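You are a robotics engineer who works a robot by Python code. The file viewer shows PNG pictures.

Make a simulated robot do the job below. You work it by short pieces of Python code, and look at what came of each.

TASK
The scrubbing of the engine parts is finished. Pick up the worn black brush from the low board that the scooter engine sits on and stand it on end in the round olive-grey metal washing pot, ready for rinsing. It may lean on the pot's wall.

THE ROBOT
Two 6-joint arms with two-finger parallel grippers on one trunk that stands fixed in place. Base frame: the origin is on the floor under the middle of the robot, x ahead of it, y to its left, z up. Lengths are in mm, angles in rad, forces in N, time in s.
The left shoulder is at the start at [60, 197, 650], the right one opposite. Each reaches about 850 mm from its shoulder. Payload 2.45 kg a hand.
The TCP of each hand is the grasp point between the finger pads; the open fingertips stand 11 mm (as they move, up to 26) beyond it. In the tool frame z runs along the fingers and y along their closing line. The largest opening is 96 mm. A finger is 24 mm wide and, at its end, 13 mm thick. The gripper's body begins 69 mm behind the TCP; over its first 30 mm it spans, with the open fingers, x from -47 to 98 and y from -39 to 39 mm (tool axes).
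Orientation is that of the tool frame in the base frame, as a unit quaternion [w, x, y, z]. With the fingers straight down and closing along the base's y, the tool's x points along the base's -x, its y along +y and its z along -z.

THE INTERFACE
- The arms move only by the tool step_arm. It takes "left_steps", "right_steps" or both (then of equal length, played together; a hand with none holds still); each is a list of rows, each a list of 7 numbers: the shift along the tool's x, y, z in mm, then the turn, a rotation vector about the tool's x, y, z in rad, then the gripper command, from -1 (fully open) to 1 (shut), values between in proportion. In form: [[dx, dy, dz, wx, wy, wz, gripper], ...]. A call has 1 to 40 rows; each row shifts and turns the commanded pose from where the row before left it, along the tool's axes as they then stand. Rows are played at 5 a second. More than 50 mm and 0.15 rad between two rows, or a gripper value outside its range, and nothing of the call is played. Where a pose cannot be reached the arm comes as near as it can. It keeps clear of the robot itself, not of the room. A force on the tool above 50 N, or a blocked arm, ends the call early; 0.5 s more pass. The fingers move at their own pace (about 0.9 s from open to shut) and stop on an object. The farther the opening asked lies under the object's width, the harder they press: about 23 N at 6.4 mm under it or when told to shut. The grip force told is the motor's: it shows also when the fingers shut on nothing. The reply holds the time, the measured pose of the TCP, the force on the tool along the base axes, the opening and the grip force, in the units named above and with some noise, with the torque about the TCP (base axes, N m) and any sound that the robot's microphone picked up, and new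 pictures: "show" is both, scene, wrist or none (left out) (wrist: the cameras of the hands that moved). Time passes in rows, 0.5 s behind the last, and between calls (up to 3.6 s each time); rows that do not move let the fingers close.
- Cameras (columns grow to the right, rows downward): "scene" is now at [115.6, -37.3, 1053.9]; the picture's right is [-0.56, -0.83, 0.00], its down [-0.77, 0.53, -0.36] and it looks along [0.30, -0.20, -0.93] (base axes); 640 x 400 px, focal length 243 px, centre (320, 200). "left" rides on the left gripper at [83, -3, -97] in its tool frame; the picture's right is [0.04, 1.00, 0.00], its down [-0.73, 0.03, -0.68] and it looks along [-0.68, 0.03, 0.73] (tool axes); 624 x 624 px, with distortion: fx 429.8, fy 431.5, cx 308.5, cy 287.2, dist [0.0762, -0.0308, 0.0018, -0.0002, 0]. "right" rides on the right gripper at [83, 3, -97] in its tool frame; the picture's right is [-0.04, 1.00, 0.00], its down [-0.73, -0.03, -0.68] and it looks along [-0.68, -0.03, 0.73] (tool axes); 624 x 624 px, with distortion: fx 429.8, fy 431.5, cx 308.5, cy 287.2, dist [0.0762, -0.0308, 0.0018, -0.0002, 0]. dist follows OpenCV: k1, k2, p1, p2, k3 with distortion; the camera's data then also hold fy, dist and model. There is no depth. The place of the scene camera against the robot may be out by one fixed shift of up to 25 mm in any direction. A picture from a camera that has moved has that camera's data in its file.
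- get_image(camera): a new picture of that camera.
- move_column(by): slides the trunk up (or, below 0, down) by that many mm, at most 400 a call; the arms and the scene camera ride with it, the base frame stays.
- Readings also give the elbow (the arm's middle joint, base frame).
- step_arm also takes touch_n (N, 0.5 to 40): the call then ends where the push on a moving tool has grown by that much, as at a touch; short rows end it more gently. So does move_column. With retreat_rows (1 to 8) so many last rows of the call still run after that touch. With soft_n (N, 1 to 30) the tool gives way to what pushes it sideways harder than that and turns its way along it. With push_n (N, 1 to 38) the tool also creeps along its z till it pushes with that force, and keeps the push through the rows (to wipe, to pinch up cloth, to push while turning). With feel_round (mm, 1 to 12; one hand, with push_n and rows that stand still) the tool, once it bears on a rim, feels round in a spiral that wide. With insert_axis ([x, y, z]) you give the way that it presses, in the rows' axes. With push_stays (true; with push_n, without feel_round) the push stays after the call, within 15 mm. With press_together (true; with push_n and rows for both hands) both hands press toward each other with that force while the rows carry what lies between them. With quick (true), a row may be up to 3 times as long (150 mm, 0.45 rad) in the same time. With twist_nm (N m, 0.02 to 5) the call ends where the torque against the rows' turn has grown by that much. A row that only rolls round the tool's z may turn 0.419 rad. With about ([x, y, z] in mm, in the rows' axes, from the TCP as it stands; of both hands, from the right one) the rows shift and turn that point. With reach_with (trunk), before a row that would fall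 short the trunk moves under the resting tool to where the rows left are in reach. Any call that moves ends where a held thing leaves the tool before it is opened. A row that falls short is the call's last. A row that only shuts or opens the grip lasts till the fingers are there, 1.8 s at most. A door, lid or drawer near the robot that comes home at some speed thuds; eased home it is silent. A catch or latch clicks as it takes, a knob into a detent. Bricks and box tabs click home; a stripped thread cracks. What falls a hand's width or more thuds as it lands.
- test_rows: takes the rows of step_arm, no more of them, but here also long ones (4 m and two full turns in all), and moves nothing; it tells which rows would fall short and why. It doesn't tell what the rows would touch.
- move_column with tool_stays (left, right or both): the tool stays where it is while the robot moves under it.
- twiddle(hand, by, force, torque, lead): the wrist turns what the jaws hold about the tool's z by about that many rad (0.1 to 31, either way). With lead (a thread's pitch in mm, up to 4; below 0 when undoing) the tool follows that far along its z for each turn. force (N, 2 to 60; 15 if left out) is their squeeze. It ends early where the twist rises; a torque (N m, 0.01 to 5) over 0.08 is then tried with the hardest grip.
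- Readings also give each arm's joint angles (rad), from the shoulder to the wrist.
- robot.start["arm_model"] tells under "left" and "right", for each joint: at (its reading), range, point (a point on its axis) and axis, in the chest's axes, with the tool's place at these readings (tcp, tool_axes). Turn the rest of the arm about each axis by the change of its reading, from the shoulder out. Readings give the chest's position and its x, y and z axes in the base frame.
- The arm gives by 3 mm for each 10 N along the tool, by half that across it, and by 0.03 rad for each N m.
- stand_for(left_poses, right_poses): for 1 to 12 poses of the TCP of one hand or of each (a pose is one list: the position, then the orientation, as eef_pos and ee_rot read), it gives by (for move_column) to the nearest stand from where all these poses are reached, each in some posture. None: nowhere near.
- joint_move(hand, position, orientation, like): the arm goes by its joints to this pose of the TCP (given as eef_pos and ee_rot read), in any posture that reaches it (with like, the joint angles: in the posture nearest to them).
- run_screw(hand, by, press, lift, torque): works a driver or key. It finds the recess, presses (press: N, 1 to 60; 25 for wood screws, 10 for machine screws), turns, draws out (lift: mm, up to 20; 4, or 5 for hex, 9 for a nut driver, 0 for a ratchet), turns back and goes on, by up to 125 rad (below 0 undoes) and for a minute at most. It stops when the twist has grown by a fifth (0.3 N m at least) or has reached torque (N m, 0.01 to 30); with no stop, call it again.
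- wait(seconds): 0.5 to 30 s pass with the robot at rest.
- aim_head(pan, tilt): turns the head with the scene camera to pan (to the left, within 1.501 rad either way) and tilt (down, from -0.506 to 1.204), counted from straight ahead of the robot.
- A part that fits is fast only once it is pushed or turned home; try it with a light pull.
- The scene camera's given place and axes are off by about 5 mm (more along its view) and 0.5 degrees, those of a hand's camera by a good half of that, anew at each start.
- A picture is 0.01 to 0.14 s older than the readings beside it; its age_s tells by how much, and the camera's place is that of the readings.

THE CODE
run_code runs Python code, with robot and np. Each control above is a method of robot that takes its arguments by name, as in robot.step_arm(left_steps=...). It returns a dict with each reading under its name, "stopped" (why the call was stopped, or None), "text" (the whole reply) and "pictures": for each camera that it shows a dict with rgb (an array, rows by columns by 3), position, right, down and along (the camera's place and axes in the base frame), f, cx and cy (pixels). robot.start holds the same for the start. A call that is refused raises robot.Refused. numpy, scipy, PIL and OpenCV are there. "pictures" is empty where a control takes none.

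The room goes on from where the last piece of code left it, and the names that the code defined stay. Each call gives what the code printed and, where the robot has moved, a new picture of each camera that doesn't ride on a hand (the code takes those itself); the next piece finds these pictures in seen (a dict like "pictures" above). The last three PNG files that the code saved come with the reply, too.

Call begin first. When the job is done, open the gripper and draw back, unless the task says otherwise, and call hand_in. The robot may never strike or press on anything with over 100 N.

Request:
begin()

```text
The code runs in /workdir/runs/start0.
clock: 0.0
left_eef_pos: [450.6, 179.4, 318.5]
left_ee_rot: [0.0, 0.0, 1.0, 0.0]
left_contact_force: [-0.4, -1.0, 0.1]
left_wrist_torque: [-0.01, 0.02, 0.02]
left_opening: 95.7
left_grasp_force: 0.0
left_joint angles: [0.052, 0.958, 0.0, 1.967, -1.077, 0.398, 0.986]
left_elbow: [350.1, 266.9, 798.4]
right_eef_pos: [558.4, -250.7, 383.6]
right_ee_rot: [-0.001, -0.001, 1.0, 0.0]
right_contact_force: [-0.5, 0.5, 0.1]
right_wrist_torque: [0.01, 0.0, 0.0]
right_opening: 95.8
right_grasp_force: 0.1
right_joint angles: [0.131, 0.93, 0.0, 1.504, -0.532, 0.733, 0.272]
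right_elbow: [345.1, -292.4, 797.7]
trunk travel left (down, up): [-125.0, 465.0]
chest position: [0.4, -0.2, 648.4]
chest axes: [[1.0, 0.0002, -0.0008], [-0.0002, 1.0, 0.0], [0.0008, 0.0, 1.0]]
head pan, tilt: [-0.599, 1.201]
at 0 s; pictures: scene
```

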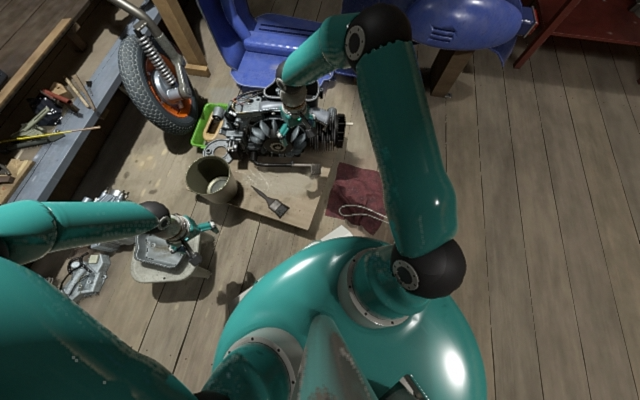

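```python
from PIL import Image
import cv2, json
print(robot.start.keys())
print(robot.start['arm_model'])
def save(p,name,scale=1,crop=None):
    im=Image.fromarray(np.asarray(p['rgb']).astype(np.uint8))
    if crop: im=im.crop(crop)
    if scale!=1: im=im.resize((int(im.width*scale),int(im.height*scale)),Image.LANCZOS)
    im.save(name)
s=robot.get_image(camera='scene'); 
print(s.keys())
ps=s['pictures']['scene']
print({k:v for k,v in ps.items() if k!='rgb'})
save(ps,'s.png',4,(150,80,400,280))
l=robot.get_image(camera='left')['pictures']['left']; r=robot.get_image(camera='right')['pictures']['right']
print({k:v for k,v in r.items() if k!='rgb'})
save(l,'l.png',1.5); save(r,'r.png',1.5)
```

```text
dict_keys(['stopped', 'text', 'clock', 'left_eef_pos', 'left_ee_rot', 'left_contact_force', 'left_wrist_torque', 'left_opening', 'left_grasp_force', 'left_joint angles', 'left_elbow', 'right_eef_pos', 'right_ee_rot', 'right_contact_force', 'right_wrist_torque', 'right_opening', 'right_grasp_force', 'right_joint angles', 'right_elbow', 'trunk travel left (down, up)', 'chest position', 'chest axes', 'head pan, tilt', 'pictures', 'arm_model'])
{'left': {'at': [0.05271, 0.95906, 0.0, 1.96629, -1.07704, 0.39881, 0.98629], 'range': [[-2.25147, 2.25147], [-1.46608, 2.05949], [0.0, 0.0], [0.03491, 2.56563], [-2.86234, 2.86234], [-2.00713, 2.00713], [-3.00197, 3.00197]], 'point': [[59.6, 143.0, -147.0], [59.5, 197.2, 1.5], [141.6, 221.1, 54.3], [353.4, 267.8, 149.8], [407.7, 242.5, 72.3], [449.4, 179.6, -106.4], [449.4, 179.6, -176.4]], 'axis': [[-0.0007, 0.3429, 0.9394], [-0.0525, 0.9381, -0.3425], [0.0, 0.0, 0.0], [-0.0525, 0.9381, -0.3425], [-0.2151, 0.3243, 0.9212], [0.8339, 0.552, 0.0003], [-0.0008, 0.0006, 1.0]], 'slides': [False, False, False, False, False, False, False], 'tcp':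 [449.5, 179.5, -328.0], 'tool_axes': [[-1.0, -0.0002, -0.0008], [-0.0002, 1.0, -0.0006], [0.0008, -0.0006, -1.0]]}, 'right': {'at': [0.13125, 0.92991, 0.0, 1.50395, -0.53285, 0.73339, 0.27297], 'range': [[-2.25147, 2.25147], [-1.46608, 2.05949], [0.0, 0.0], [0.03491, 2.56563], [-2.86234, 2.86234], [-2.00713, 2.00713], [-3.00197, 3.00197]], 'point': [[59.6, -143.0, -147.0], [59.5, -197.2, 1.5], [139.3, -227.7, 54.4], [346.5, -291.7, 150.1], [432.1, -286.4, 102.8], [557.2, -251.4, -41.2], [557.2, -251.4, -111.2]], 'axis': [[0.0007, 0.3429, -0.9394], [0.1306, 0.9313, 0.34], [0.0, 0.0, 0.0], [0.1306, 0.9313, 0.34], [0.6452, 0.1806, -0.7424], [-0.2699, 0.9629, -0.0003], [0.0008, -0.0001, -1.0]], 'slides': [False, False, False, False, False, False, False], 'tcp': [557.3, -251.4, -262.8], 'tool_axes': [[-1.0, -0.0003, -0.0008], [-0.0003, 1.0, -0.0001], [0.0008, -0.0001, -1.0]]}}
dict_keys(['stopped', 'text', 'taken', 'pictures'])
{'position': array([ 115.6,  -37.3, 1053.9]), 'right': array([-5.639e-01, -8.258e-01,  4.000e-04]), 'down': array([-0.77  ,  0.5256, -0.3617]), 'along': array([ 0.2985, -0.2043, -0.9323]), 'f': 243.0, 'cx': 320.0, 'cy': 200.0, 'age_s': 0.022}
{'position': array([ 475.3, -248.5,  479.6]), 'right': array([3.850e-02, 9.992e-01, 2.000e-04]), 'down': array([ 0.7341, -0.0284,  0.6784]), 'along': array([ 0.6779, -0.0259, -0.7347]), 'f': 429.8, 'cx': 308.5, 'cy': 287.2, 'fy': 431.5, 'dist': array([ 0.0762, -0.0308,  0.0018, -0.0002,  0.    ]), 'model': 'radial', 'age_s': 0.037}
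at 0 s; pictures: s.png, l.png, r.png
```

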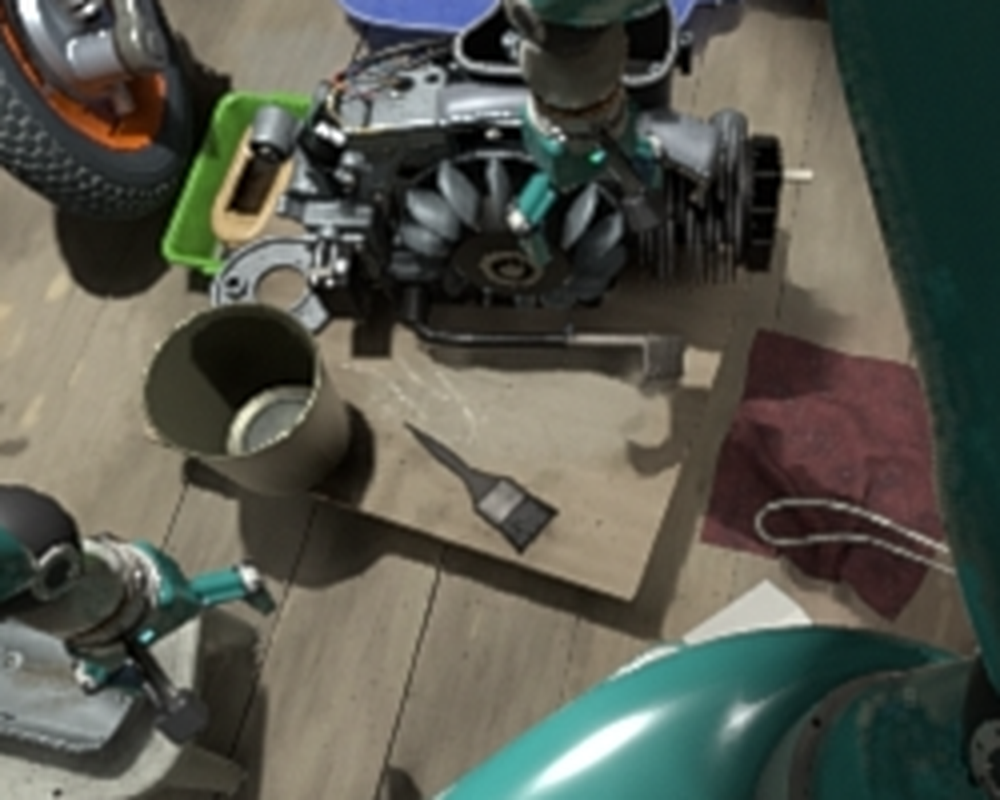

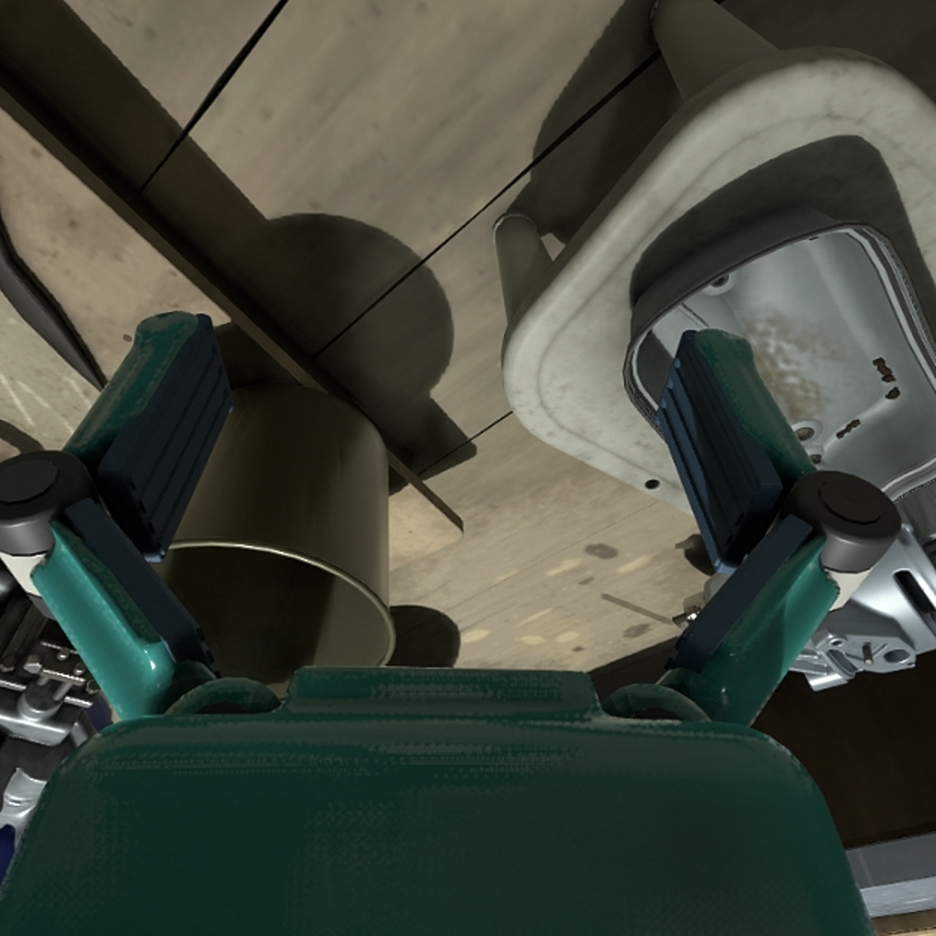

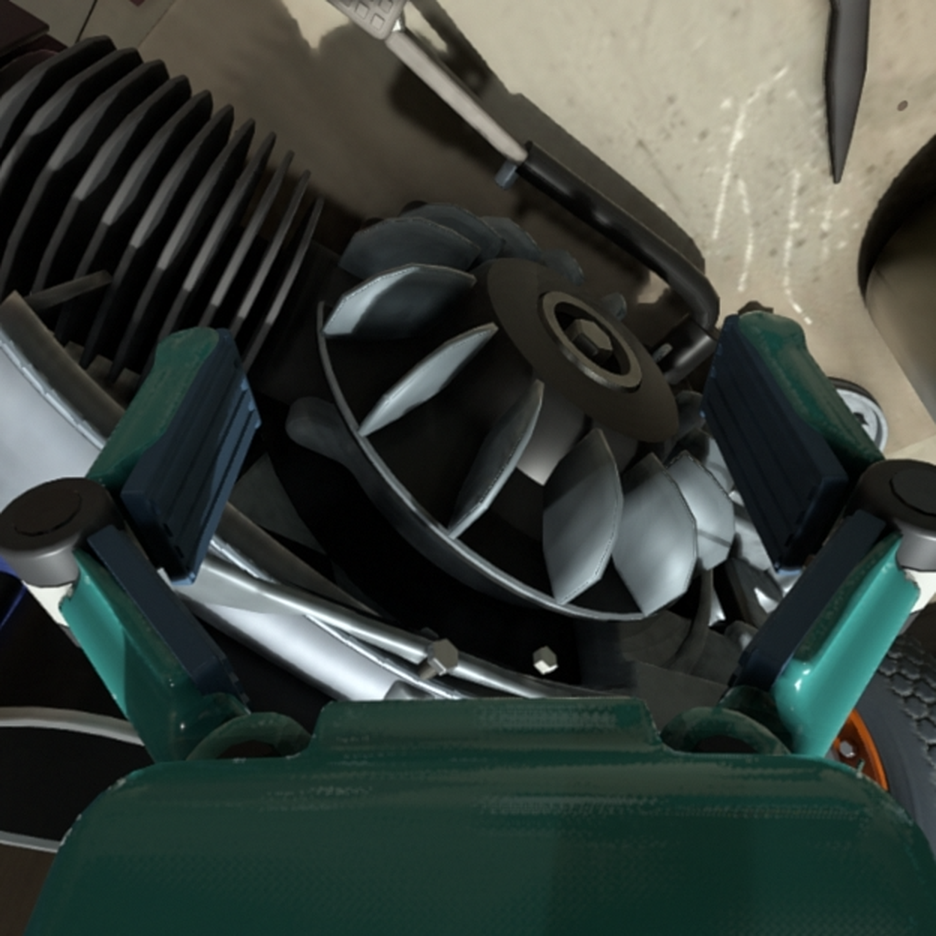

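```python
from scipy.spatial.transform import Rotation as Rot
np.set_printoptions(precision=3,suppress=True,linewidth=160)
last=dict(robot.start)
grip={'left':-1.0,'right':-1.0}
def q2R(q): return Rot.from_quat([q[1],q[2],q[3],q[0]]).as_matrix()
def R2q(R):
    q=Rot.from_matrix(R).as_quat(); return [float(q[3]),float(q[0]),float(q[1]),float(q[2])]
def pose(h): return np.array(last[h+'_eef_pos'],float), q2R(last[h+'_ee_rot'])
def upd(r):
    for k,v in r.items():
        if k not in('pictures',): last[k]=v
    return r
R0=np.diag([-1.,1,-1])
def Rz(a): return Rot.from_euler('z',a,degrees=True).as_matrix()
def Ry(a): return Rot.from_euler('y',a,degrees=True).as_matrix()
def Rx(a): return Rot.from_euler('x',a,degrees=True).as_matrix()
def ori(yaw,pitch=0,roll=0):
    # pitch 0: fingers down; 90: fingers along the yaw direction
    return Rz(yaw)@Ry(-pitch)@R0@Rz(roll)
def rows_to(p0,Ra,p1,Rb,g,ds=25,da=0.1,n=None):
    rv=Rot.from_matrix(Ra.T@Rb).as_rotvec()
    if n is None: n=int(max(1,np.ceil(np.linalg.norm(p1-p0)/ds),np.ceil(np.linalg.norm(rv)/da)))
    rows=[];R=Ra.copy()
    for i in range(n):
        d=R.T@((p1-p0)/n)
        rows.append([*map(float,d),*map(float,rv/n),float(g)])
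        R=R@Rot.from_rotvec(rv/n).as_matrix()
    return rows
def path_rows(h,wps,g=None,ds=25,da=0.1,start=None):
    p,R=pose(h) if start is None else start
    g=grip[h] if g is None else g
    rows=[]
    for (p1,R1) in wps:
        p1=np.array(p1,float); rows+=rows_to(p,R,p1,R1,g,ds,da); p,R=p1,R1
    return rows
def rep(h,r):
    print(h,'pos',np.array(r[h+'_eef_pos']),'rot',r[h+'_ee_rot'],'F',r[h+'_contact_force'],'T',r[h+'_wrist_torque'],'open',r[h+'_opening'],'gf',r[h+'_grasp_force'],'stopped',r['stopped'])
    print('   joints',r[h+'_joint angles'],'elbow',r[h+'_elbow'],'chest',r['chest position'],'t',r['clock'])
    for ln in r['text'].split('\n'):
        if not any(ln.startswith(k) for k in('left_','right_','clock','trunk travel','chest','head pan')): print('   |',ln)
def go(h,wps,g=None,ds=25,da=0.1,**kw):
    if g is not None: grip[h]=g
    rows=path_rows(h,wps,None,ds,da)
    assert len(rows)<=40,len(rows)
    r=upd(robot.step_arm(**{h+'_steps':rows},**kw)); rep(h,r); return r
def pic(c): return robot.get_image(camera=c)['pictures'][c]
def ray(p,u,v):
    if 'dist' in p:
        K=np.array([[p['f'],0,p['cx']],[0,p['fy'],p['cy']],[0,0,1]])
        x,y=cv2.undistortPoints(np.array([[[u,v]]],float),K,np.array(p['dist']))[0,0]
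    else: x,y=(u-p['cx'])/p['f'],(v-p['cy'])/p['f']
    d=np.array(p['along'])+x*np.array(p['right'])+y*np.array(p['down'])
    return np.array(p['position'],float),d/np.linalg.norm(d)
def atz(p,u,v,z):
    o,d=ray(p,u,v); return o+d*(z-o[2])/d[2]
def proj(p,P):
    P=np.atleast_2d(np.array(P,float))-np.array(p['position'])
    C=np.stack([P@np.array(p['right']),P@np.array(p['down']),P@np.array(p['along'])],1)
    K=np.array([[p['f'],0,p['cx']],[0,p.get('fy',p['f']),p['cy']],[0,0,1]])
    return cv2.projectPoints(C,np.zeros(3),np.zeros(3),K,np.array(p.get('dist',np.zeros(5)),float))[0][:,0]
def tri(obs):
    A=np.zeros((3,3));b=np.zeros(3);L=[]
    for p,u,v in obs:
        o,d=ray(p,u,v);M=np.eye(3)-np.outer(d,d);A+=M;b+=M@o;L.append((o,M))
    X=np.linalg.solve(A,b); return X,[round(float(np.linalg.norm(M@(X-o))),1) for o,M in L]
l0,r0=l,r
go('left',[([450,190,450],R0)])
go('right',[([430,-110,385],R0)])
r1=pic('right'); l1=pic('left')
save(r1,'r.png',1.5); save(l1,'l.png',1.5)
```

```text
left pos [449.4 191.6 452.8] rot [-0.001, 0.0, 1.0, 0.0] F [-0.3, -0.6, 0.2] T [-0.01, 0.0, -0.03] open 95.7 gf 0.0 stopped None
   joints [-0.037, 0.607, 0.0, 2.028, -0.632, 0.618, 0.578] elbow [281.8, 274.8, 893.0] chest [0.3, -0.2, 648.4] t 2.5
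   | left joints allow a turn about the tool's z of: [3.491, -2.443]
right pos [ 429.4 -109.8  387.9] rot [-0.001, -0.001, 1.0, 0.0] F [-0.6, 0.4, -0.9] T [-0.02, 0.01, 0.03] open 95.8 gf 0.0 stopped None
   joints [-0.182, 0.827, 0.0, 2.063, -0.853, 0.463, 0.991] elbow [325.7, -219.6, 857.1] chest [0.1, -0.2, 648.4] t 5.1
   | right joints allow a turn about the tool's z of: [1.92, -4.014]
at 5 s; pictures: scene, r.png, l.png
```

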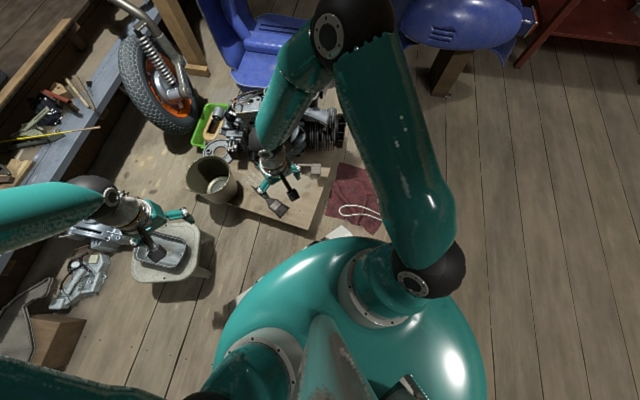

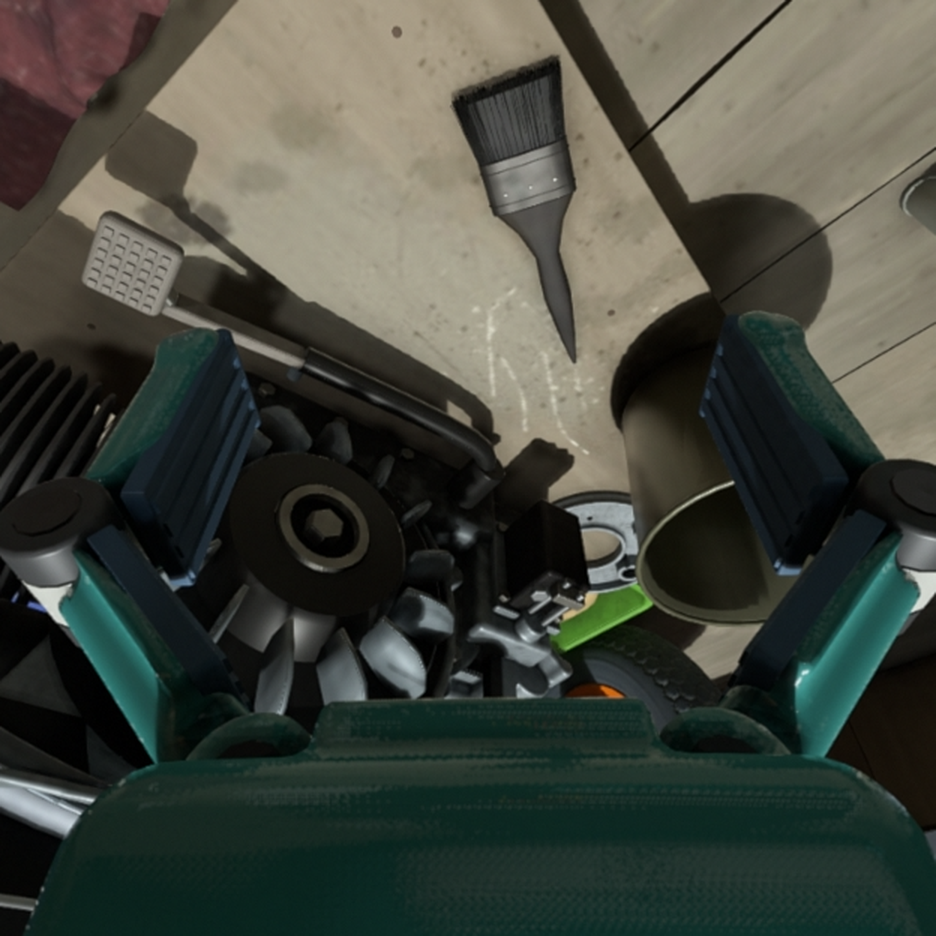

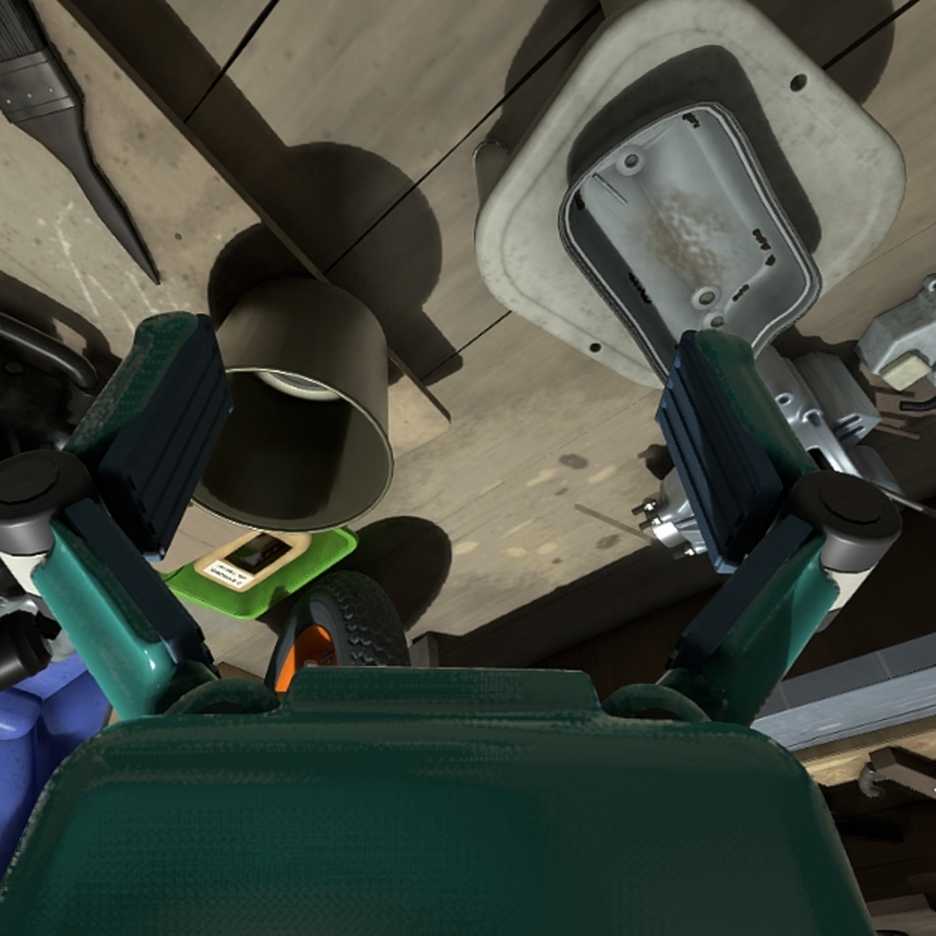

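```python
k=1/1.5
print('tip',tri([(r0,837*k,181*k),(r1,575*k,362*k),(l1,158*k,284*k)]))
print('tip2',tri([(r1,575*k,362*k),(l1,158*k,284*k),(ps,251.3,185.8)]))
print('spot',tri([(r0,902*k,105*k),(r1,611*k,313*k),(l1,178*k,236*k),(l0,127*k,338*k)]))
print('board corner',tri([(l0,463*k,532*k),(l1,451*k,427*k)]))
print('stool hole',tri([(l0,653*k,484*k),(l1,595*k,347*k)]))
print(robot.test_rows(left_steps=path_rows('left',[([640,110,450],ori(-10,-10))]))['text'])
print(robot.test_rows(left_steps=path_rows('left',[([620,100,420],ori(-10,0))]))['text'])
```

```text
tip (array([637.588, -36.461,  99.874]), [1.1, 1.6, 0.6])
tip2 (array([638.25 , -36.908, 101.331]), [2.2, 1.5, 3.3])
spot (array([599.957, -13.617,  93.546]), [1.0, 1.8, 0.6, 1.4])
board corner (array([812.085, 194.132,  62.61 ]), [0.2, 0.2])
stool hole (array([636.934, 295.538, 163.741]), [0.7, 0.7])
every row is in reach
every row is in reach
at 5 s; pictures: scene
```

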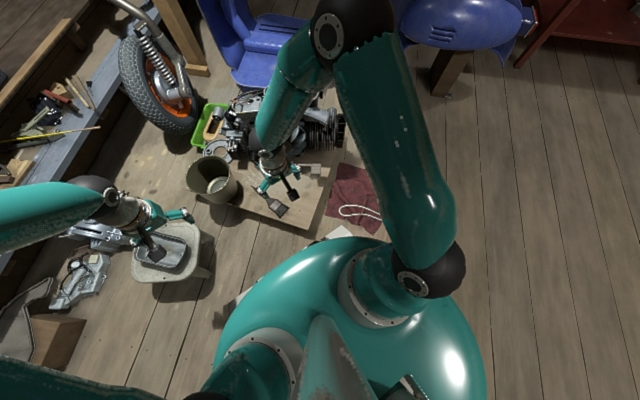

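```python
go('left',[([630,100,420],ori(-12,-5))])
l2=pic('left'); save(l2,'l.png',1.5)
r2=pic('right'); save(r2,'r.png',1.5)
print(l2['position'])
```

```text
left pos [629.9  98.6 420. ] rot [-0.043, 0.106, 0.993, 0.005] F [-0.3, 0.6, 0.1] T [0.04, 0.02, 0.0] open 95.7 gf 0.0 stopped None
   joints [-0.159, 1.265, 0.0, 0.819, -0.37, 1.229, 0.117] elbow [384.5, 170.1, 731.8] chest [0.4, -0.2, 648.4] t 7.6
   | left joints allow a turn about the tool's z of: [3.142, -2.793]
[557.1 111.4 524. ]
at 8 s; pictures: scene, l.png, r.png
```

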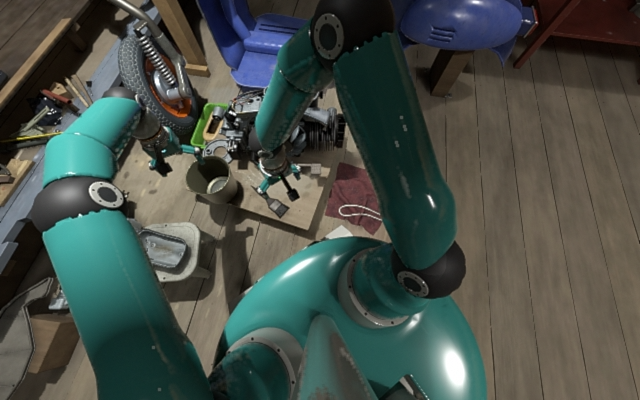

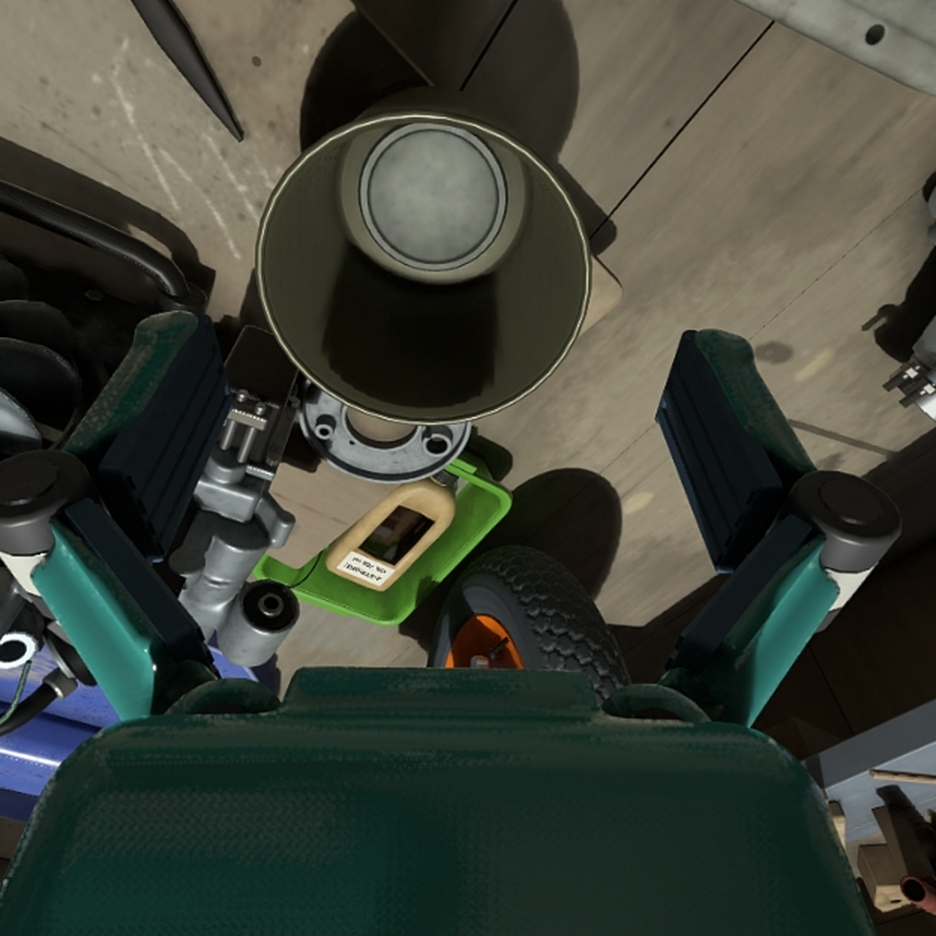

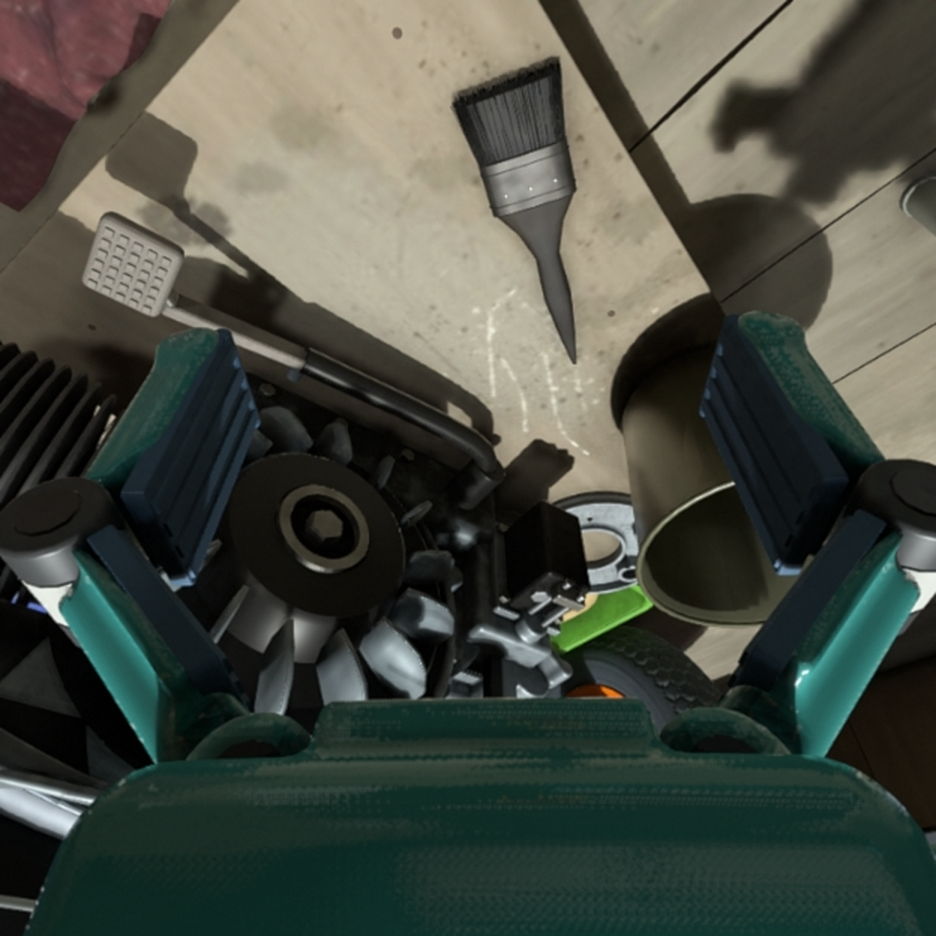

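```python
from scipy.optimize import least_squares
def fitc(obs,x0,fixz=None):
    def f(x):
        z=x[3] if fixz is None else fixz
        return [np.linalg.norm(atz(p,u*k,v*k,z)[:2]-x[:2])-x[2] for p,pts in obs for u,v in pts]+([0*x[3]])
    s=least_squares(f,x0); return s.x,np.round(s.fun,1)
rim=[(l2,[(259,262),(590,262),(420,116),(430,422),(300,163),(540,165),(305,378),(545,372)]),
     (l1,[(391,460),(300,530),(240,370),(340,396),(230,521),(370,505)]),
     (l0,[(240,545),(394,635),(340,571),(180,544)]),
     (r1,[(639,570),(730,484),(740,624),(670,609),(670,514)])]
print('rim',fitc(rim,[707,68,80,220]))
print('disc',fitc([(l2,[(360,195),(507,197),(433,123),(435,270)]),(l1,[(320,400),(275,385)])],[707,68,50,100]))
for z in (95,100,105,110):
    print(z,'disc',fitc([(l2,[(360,195),(507,197),(433,123),(435,270)])],[707,68,50,100],z)[0], 'bot',fitc([(l2,[(341,190),(526,195),(433,285),(370,257),(500,258)])],[707,68,50,100],z)[0])
print('outer base',fitc([(l1,[(300,278),(250,291),(360,303),(383,335)]),(l0,[(290,387),(350,402),(382,438)]),(r1,[(622,420),(640,382),(690,352)])],[707,68,60,95]))
for n,(u,v) in dict(b1=(453,103),b2=(558,56),f1=(481,169),f2=(566,142),f3=(495,215),f4=(576,190),neck1=(537,260),neck2=(559,255),w1=(546,300),w2=(571,293),tip=(575,362)).items():
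    print(n,atz(r1,u*k,v*k,101))
print('rivets',tri([(r1,556*k,180*k),(l1,52*k,94*k)]),tri([(r1,531*k,188*k),(l1,31*k,99*k)]),tri([(r1,507*k,195*k),(l1,9*k,102*k)]))
save(l2,'a.png',4,(160,50,410,300)); save(r1,'b.png',4,(270,20,430,260)); save(l1,'c.png',4,(0,0,280,300))
```

```text
rim (array([692.406,  71.106,  79.273, 232.791]), array([ 0.8, -0.4, -1.7, -0.1, -0.3, -2. ,  4.3, -2.8,  0.5, -2.7, -1. , -1.9,  0.8, -2.3,  3.1,  2. ,  5.3,  3.1, -1.5, -4.5,  3.7, -0.1, -2.5,  0. ]))
disc (array([687.539,  72.195,  44.896, 118.43 ]), array([ 1.3, -0.2, -0.5, -0.7,  1.9, -1.8,  0. ]))
95 disc [694.775  69.125  47.462 100.   ] bot [692.851  69.596  60.188 100.   ]
100 disc [693.17   69.618  46.909 100.   ] bot [691.269  70.084  59.486 100.   ]
105 disc [691.566  70.111  46.356 100.   ] bot [689.687  70.571  58.785 100.   ]
110 disc [689.961  70.603  45.802 100.   ] bot [688.105  71.058  58.083 100.   ]
outer base (array([692.914,  72.156,  64.199,  96.218]), array([-0.2,  1.3, -2. , -1.4, -0.1,  3.5,  0.9,  0.4, -0.4, -1.8,  0. ]))
b1 [ 459.547 -116.036  101.   ]
b2 [439.775 -60.356 101.   ]
f1 [ 495.102 -101.429  101.   ]
f2 [482.302 -52.966 101.   ]
f3 [523.009 -93.342 101.   ]
f4 [509.803 -44.954 101.   ]
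neck1 [554.131 -66.268 101.   ]
neck2 [551.258 -52.285 101.   ]
w1 [583.956 -58.933 101.   ]
w2 [579.302 -42.416 101.   ]
tip [636.996 -35.065 101.   ]
rivets (array([501.728, -58.367, 108.782]), [1.4, 1.4]) (array([505.748, -72.593, 108.127]), [1.2, 1.2]) (array([508.63 , -86.573, 108.433]), [0.8, 0.8])
at 8 s; pictures: a.png, b.png, c.png
```

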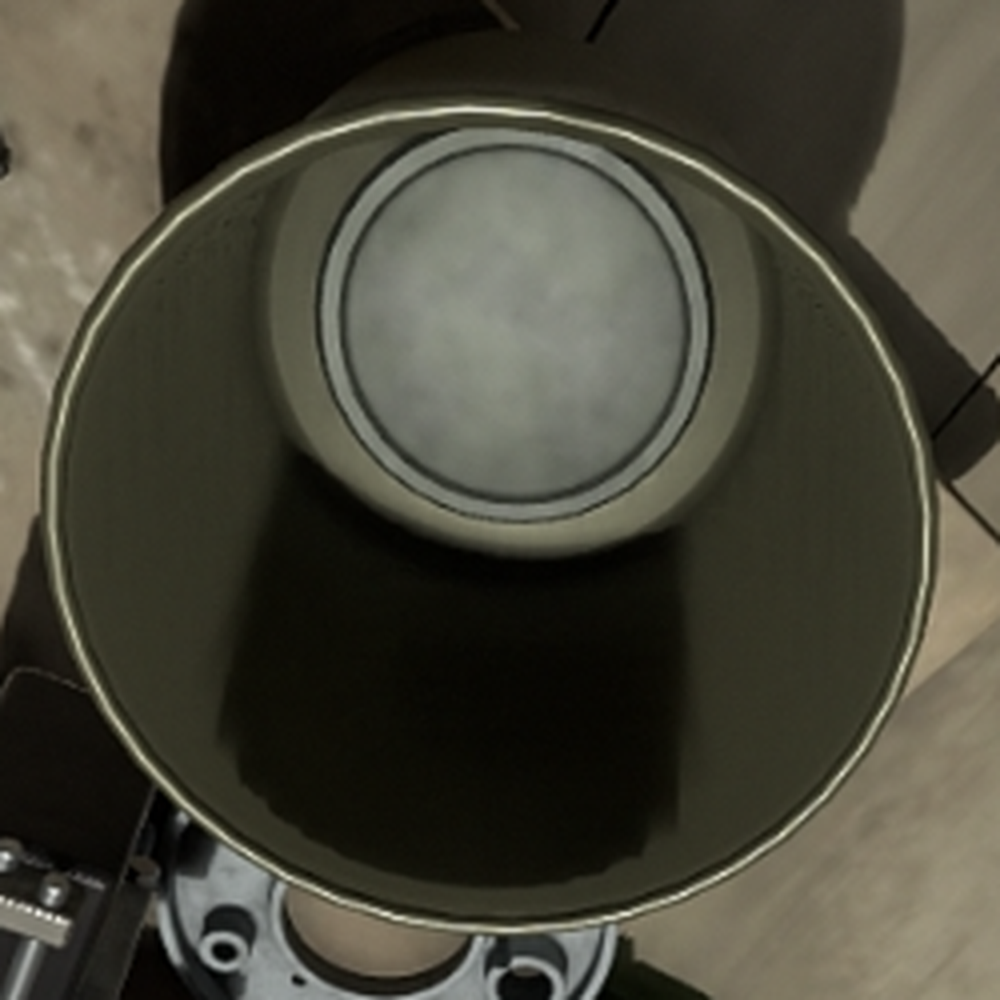

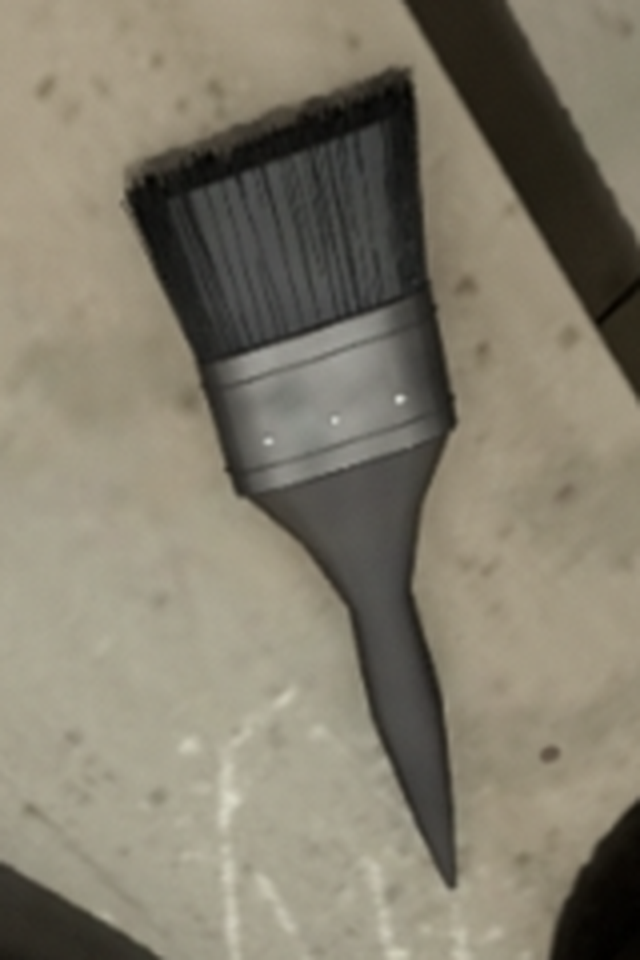

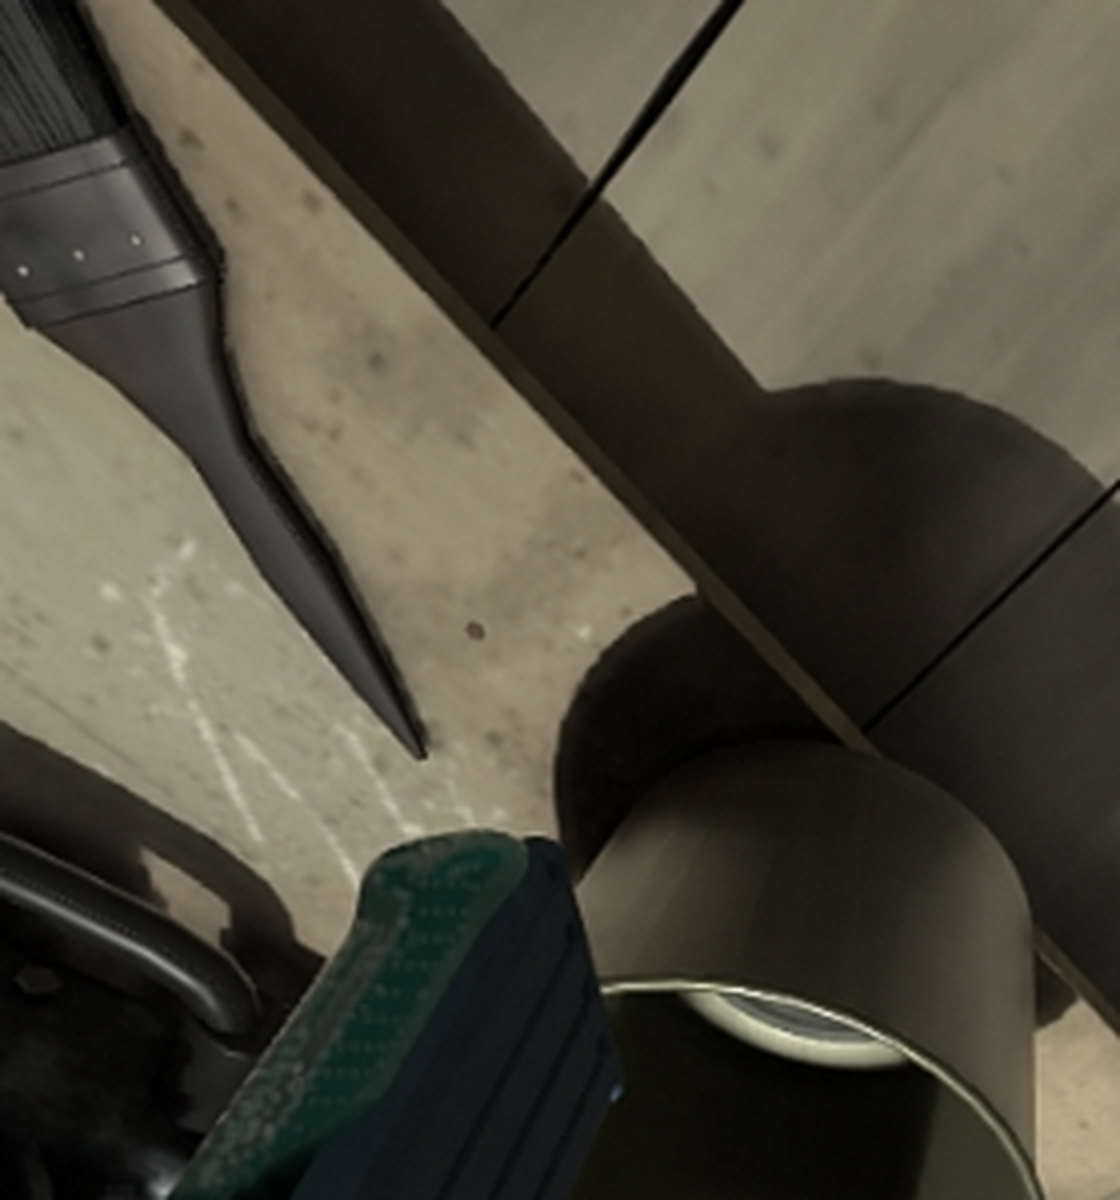

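```python
def gw(w): return float(1-2*w/96)
go('left',[([470,220,450],ori(0))])
go('right',[([502.5,-73.6,300],ori(15.5)),([502.5,-73.6,200],ori(15.5))],g=gw(72))
r3=pic('right'); save(r3,'r.png',1.5)
l3=pic('left'); save(l3,'l.png',1.5)
```

```text
left pos [468.4 221.1 448.2] rot [0.003, -0.003, 1.0, 0.0] F [-0.2, -0.1, -0.3] T [-0.02, 0.02, -0.01] open 95.7 gf 0.1 stopped None
   joints [0.037, 0.627, 0.0, 1.953, -0.616, 0.634, 0.48] elbow [283.3, 292.9, 882.2] chest [0.3, -0.2, 648.4] t 9.8
   | left joints allow a turn about the tool's z of: [3.491, -2.443]
right pos [502.2 -73.9 198.2] rot [-0.001, -0.132, 0.991, 0.0] F [0.0, 0.0, 0.3] T [-0.01, 0.02, 0.01] open 72.0 gf 0.2 stopped None
   joints [-0.084, 1.438, 0.0, 1.44, -0.897, 0.452, 0.667] elbow [394.5, -172.5, 669.8] chest [0.4, -0.2, 648.4] t 11.9
   | right joints allow a turn about the tool's z of: [2.269, -3.665]
at 12 s; pictures: scene, r.png, l.png
```

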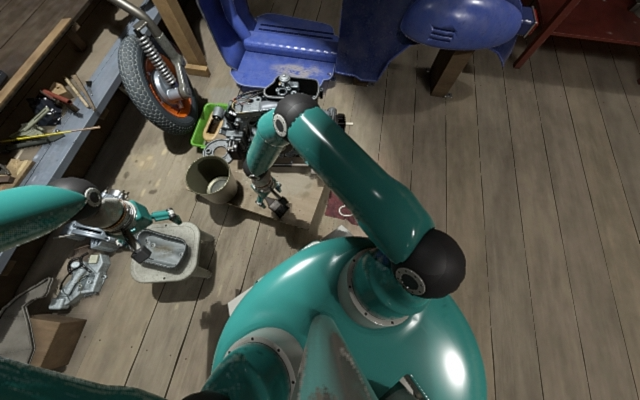

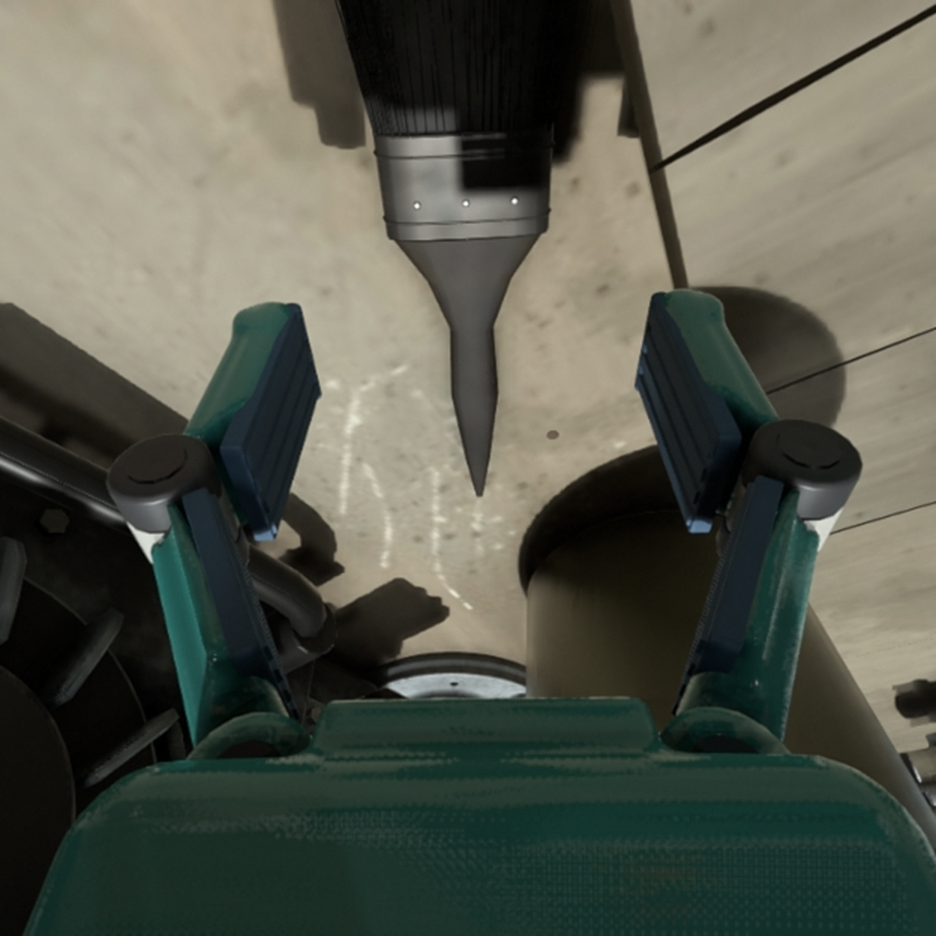

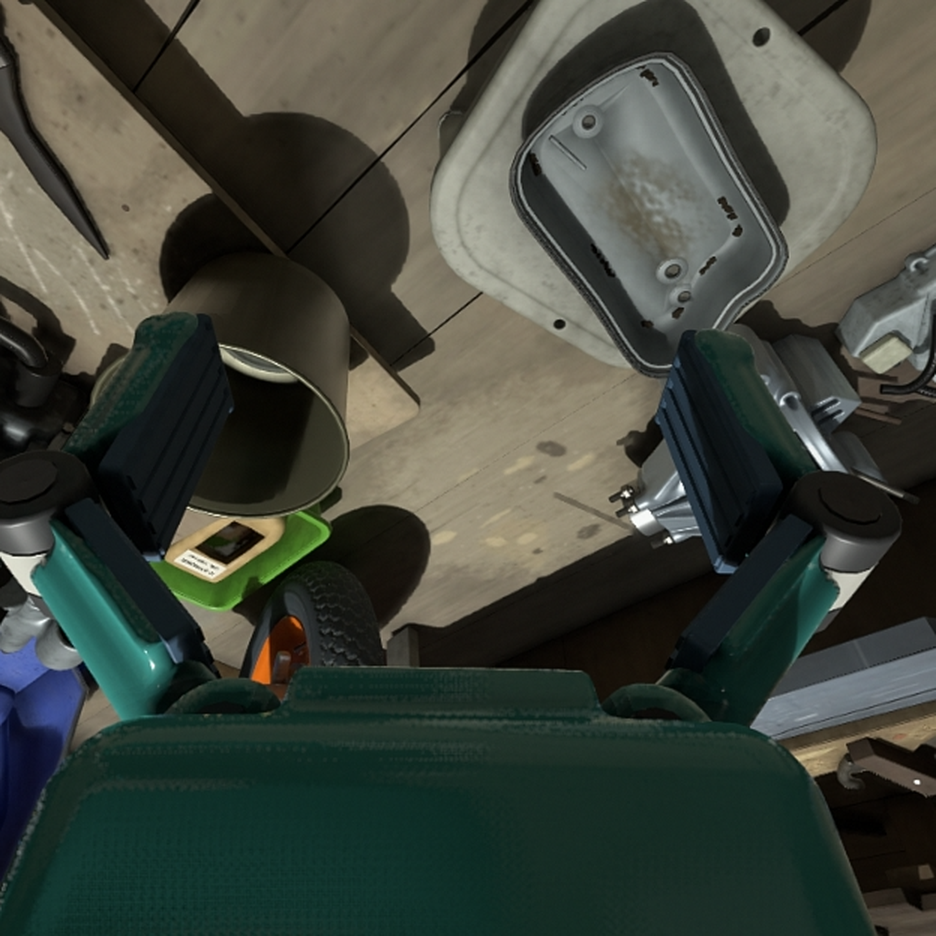

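```python
print('rivet mid',tri([(r1,531*k,188*k),(l1,31*k,99*k),(r3,466*k,203*k)]))
print('tip',tri([(r1,575*k,362*k),(l1,158*k,284*k),(r3,479*k,495*k)]))
print('spot',tri([(r1,611*k,313*k),(l1,178*k,236*k),(r3,553*k,434*k)]))
p,R=pose('right')
for n,(u,v,z) in dict(f1=(375,137,104),f2=(553,131,104),f3=(388,238,104),f4=(548,232,104),n1=(451,330,101),n2=(494,328,101),w1=(452,392,101),w2=(498,390,101),tip=(479,495,100)).items():
    X=atz(r3,u*k,v*k,z); print(n,X,R.T@(X-p))
```

```text
rivet mid (array([504.819, -72.749, 107.11 ]), [0.4, 2.4, 2.4])
tip (array([636.188, -35.793, 100.486]), [1.2, 1.1, 1.8])
spot (array([598.608, -12.916,  94.744]), [1.4, 1.0, 2.2])
f1 [ 491.096 -101.552  104.   ] [ 17.768 -23.807  94.229]
f2 [478.5   -53.561 104.   ] [17.363 25.808 94.241]
f3 [519.734 -93.78  104.   ] [-11.906 -23.801  94.17 ]
f4 [506.731 -45.657 104.   ] [-11.952  26.047  94.183]
n1 [550.449 -67.041 101.   ] [-48.555  -6.035  97.102]
n2 [546.246 -52.365 101.   ] [-48.34    9.23   97.107]
w1 [577.971 -60.686 101.   ] [-76.781  -7.106  97.046]
w2 [573.083 -43.662 101.   ] [-76.519  10.604  97.051]
tip [634.118 -36.043 100.   ] [-137.422    1.981   97.928]
at 12 s; pictures: none, as the robot has not moved
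```

```python
G=np.array([501.0,-73.2])
go('right',[([*G,135],ori(15.5))],ds=20)
go('right',[([*G,105],ori(15.5))],ds=2,touch_n=3)
r4=pic('right'); save(r4,'r.png',1.5)
```

```text
right pos [502.4 -74.7 136.4] rot [0.0, -0.137, 0.991, 0.0] F [-0.5, 0.4, 0.6] T [-0.01, -0.02, 0.0] open 72.0 gf 0.0 stopped None
   joints [-0.035, 1.613, 0.0, 1.262, -0.92, 0.445, 0.634] elbow [393.6, -168.6, 605.4] chest [0.3, -0.2, 648.4] t 13.3
   | right joints allow a turn about the tool's z of: [2.269, -3.665]
right pos [502.3 -74.6 120.3] rot [-0.001, -0.137, 0.991, -0.001] F [-0.4, 0.4, 1.1] T [-0.05, -0.01, -0.01] open 72.0 gf 0.4 stopped stopped in row 10 (right hand): the force on the tool changed by as much as was asked; the commanded pose now lies on the row's line, as far along as the tool got
   joints [-0.024, 1.663, 0.0, 1.204, -0.918, 0.449, 0.62] elbow [390.2, -170.0, 590.8] chest [0.3, -0.2, 648.4] t 15.8
   | right joints allow a turn about the tool's z of: [2.269, -3.665]
   | stopped in row 10 (right hand): the force on the tool changed by as much as was asked; the commanded pose now lies on the row's line, as far along as the tool got
at 16 s; pictures: scene, r.png
```

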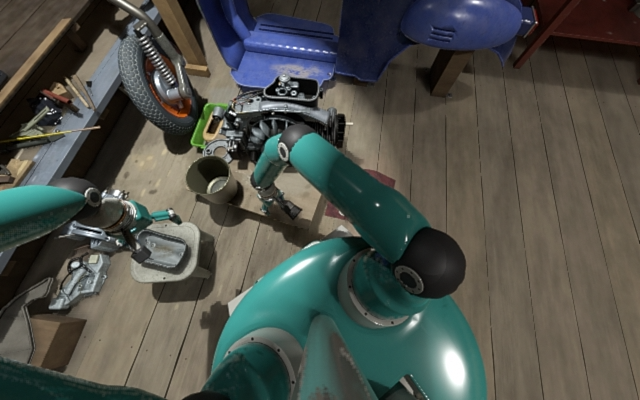

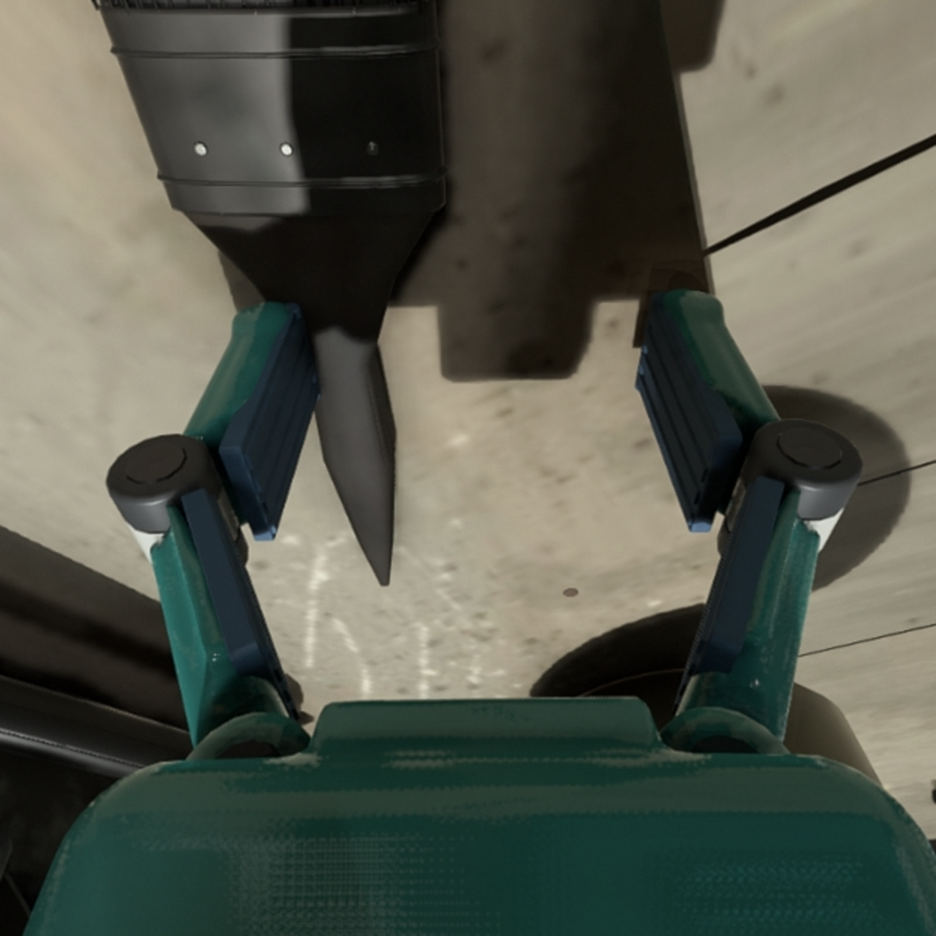

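```python
print('spot',atz(r4,571*k,592*k,94.5),'rivet',atz(r4,287*k,149*k,108),'tip',atz(r4,385*k,584*k,100.5))
p,R=pose('right')
go('right',[(p+[0,0,30],R)],ds=10)
go('right',[([465,-100,210],ori(15.5))])
r5=pic('right'); save(r5,'r.png',1.5)
l5=pic('left'); save(l5,'l.png',1.5)
```

```text
spot [592.863 -15.702  94.5  ] rivet [ 465.739 -112.257  108.   ] tip [594.02  -77.038 100.5  ]
right pos [500.3 -72.7 150.1] rot [0.0, -0.137, 0.991, 0.0] F [0.1, 0.1, 0.3] T [0.0, 0.0, -0.03] open 72.0 gf 0.0 stopped None
   joints [-0.049, 1.571, 0.0, 1.316, -0.937, 0.438, 0.665] elbow [396.4, -170.1, 623.4] chest [0.3, -0.2, 648.4] t 17.0
   | right joints allow a turn about the tool's z of: [2.269, -3.665]
right pos [ 467.  -102.3  208.8] rot [0.002, -0.133, 0.991, 0.0] F [-0.4, -0.9, 0.0] T [-0.02, 0.01, -0.02] open 72.0 gf 0.1 stopped None
   joints [-0.037, 1.342, 0.0, 1.674, -1.216, 0.374, 0.965] elbow [392.3, -202.7, 693.8] chest [0.3, -0.2, 648.4] t 18.0
   | right joints allow a turn about the tool's z of: [1.92, -4.014]
at 18 s; pictures: scene, r.png, l.png
```

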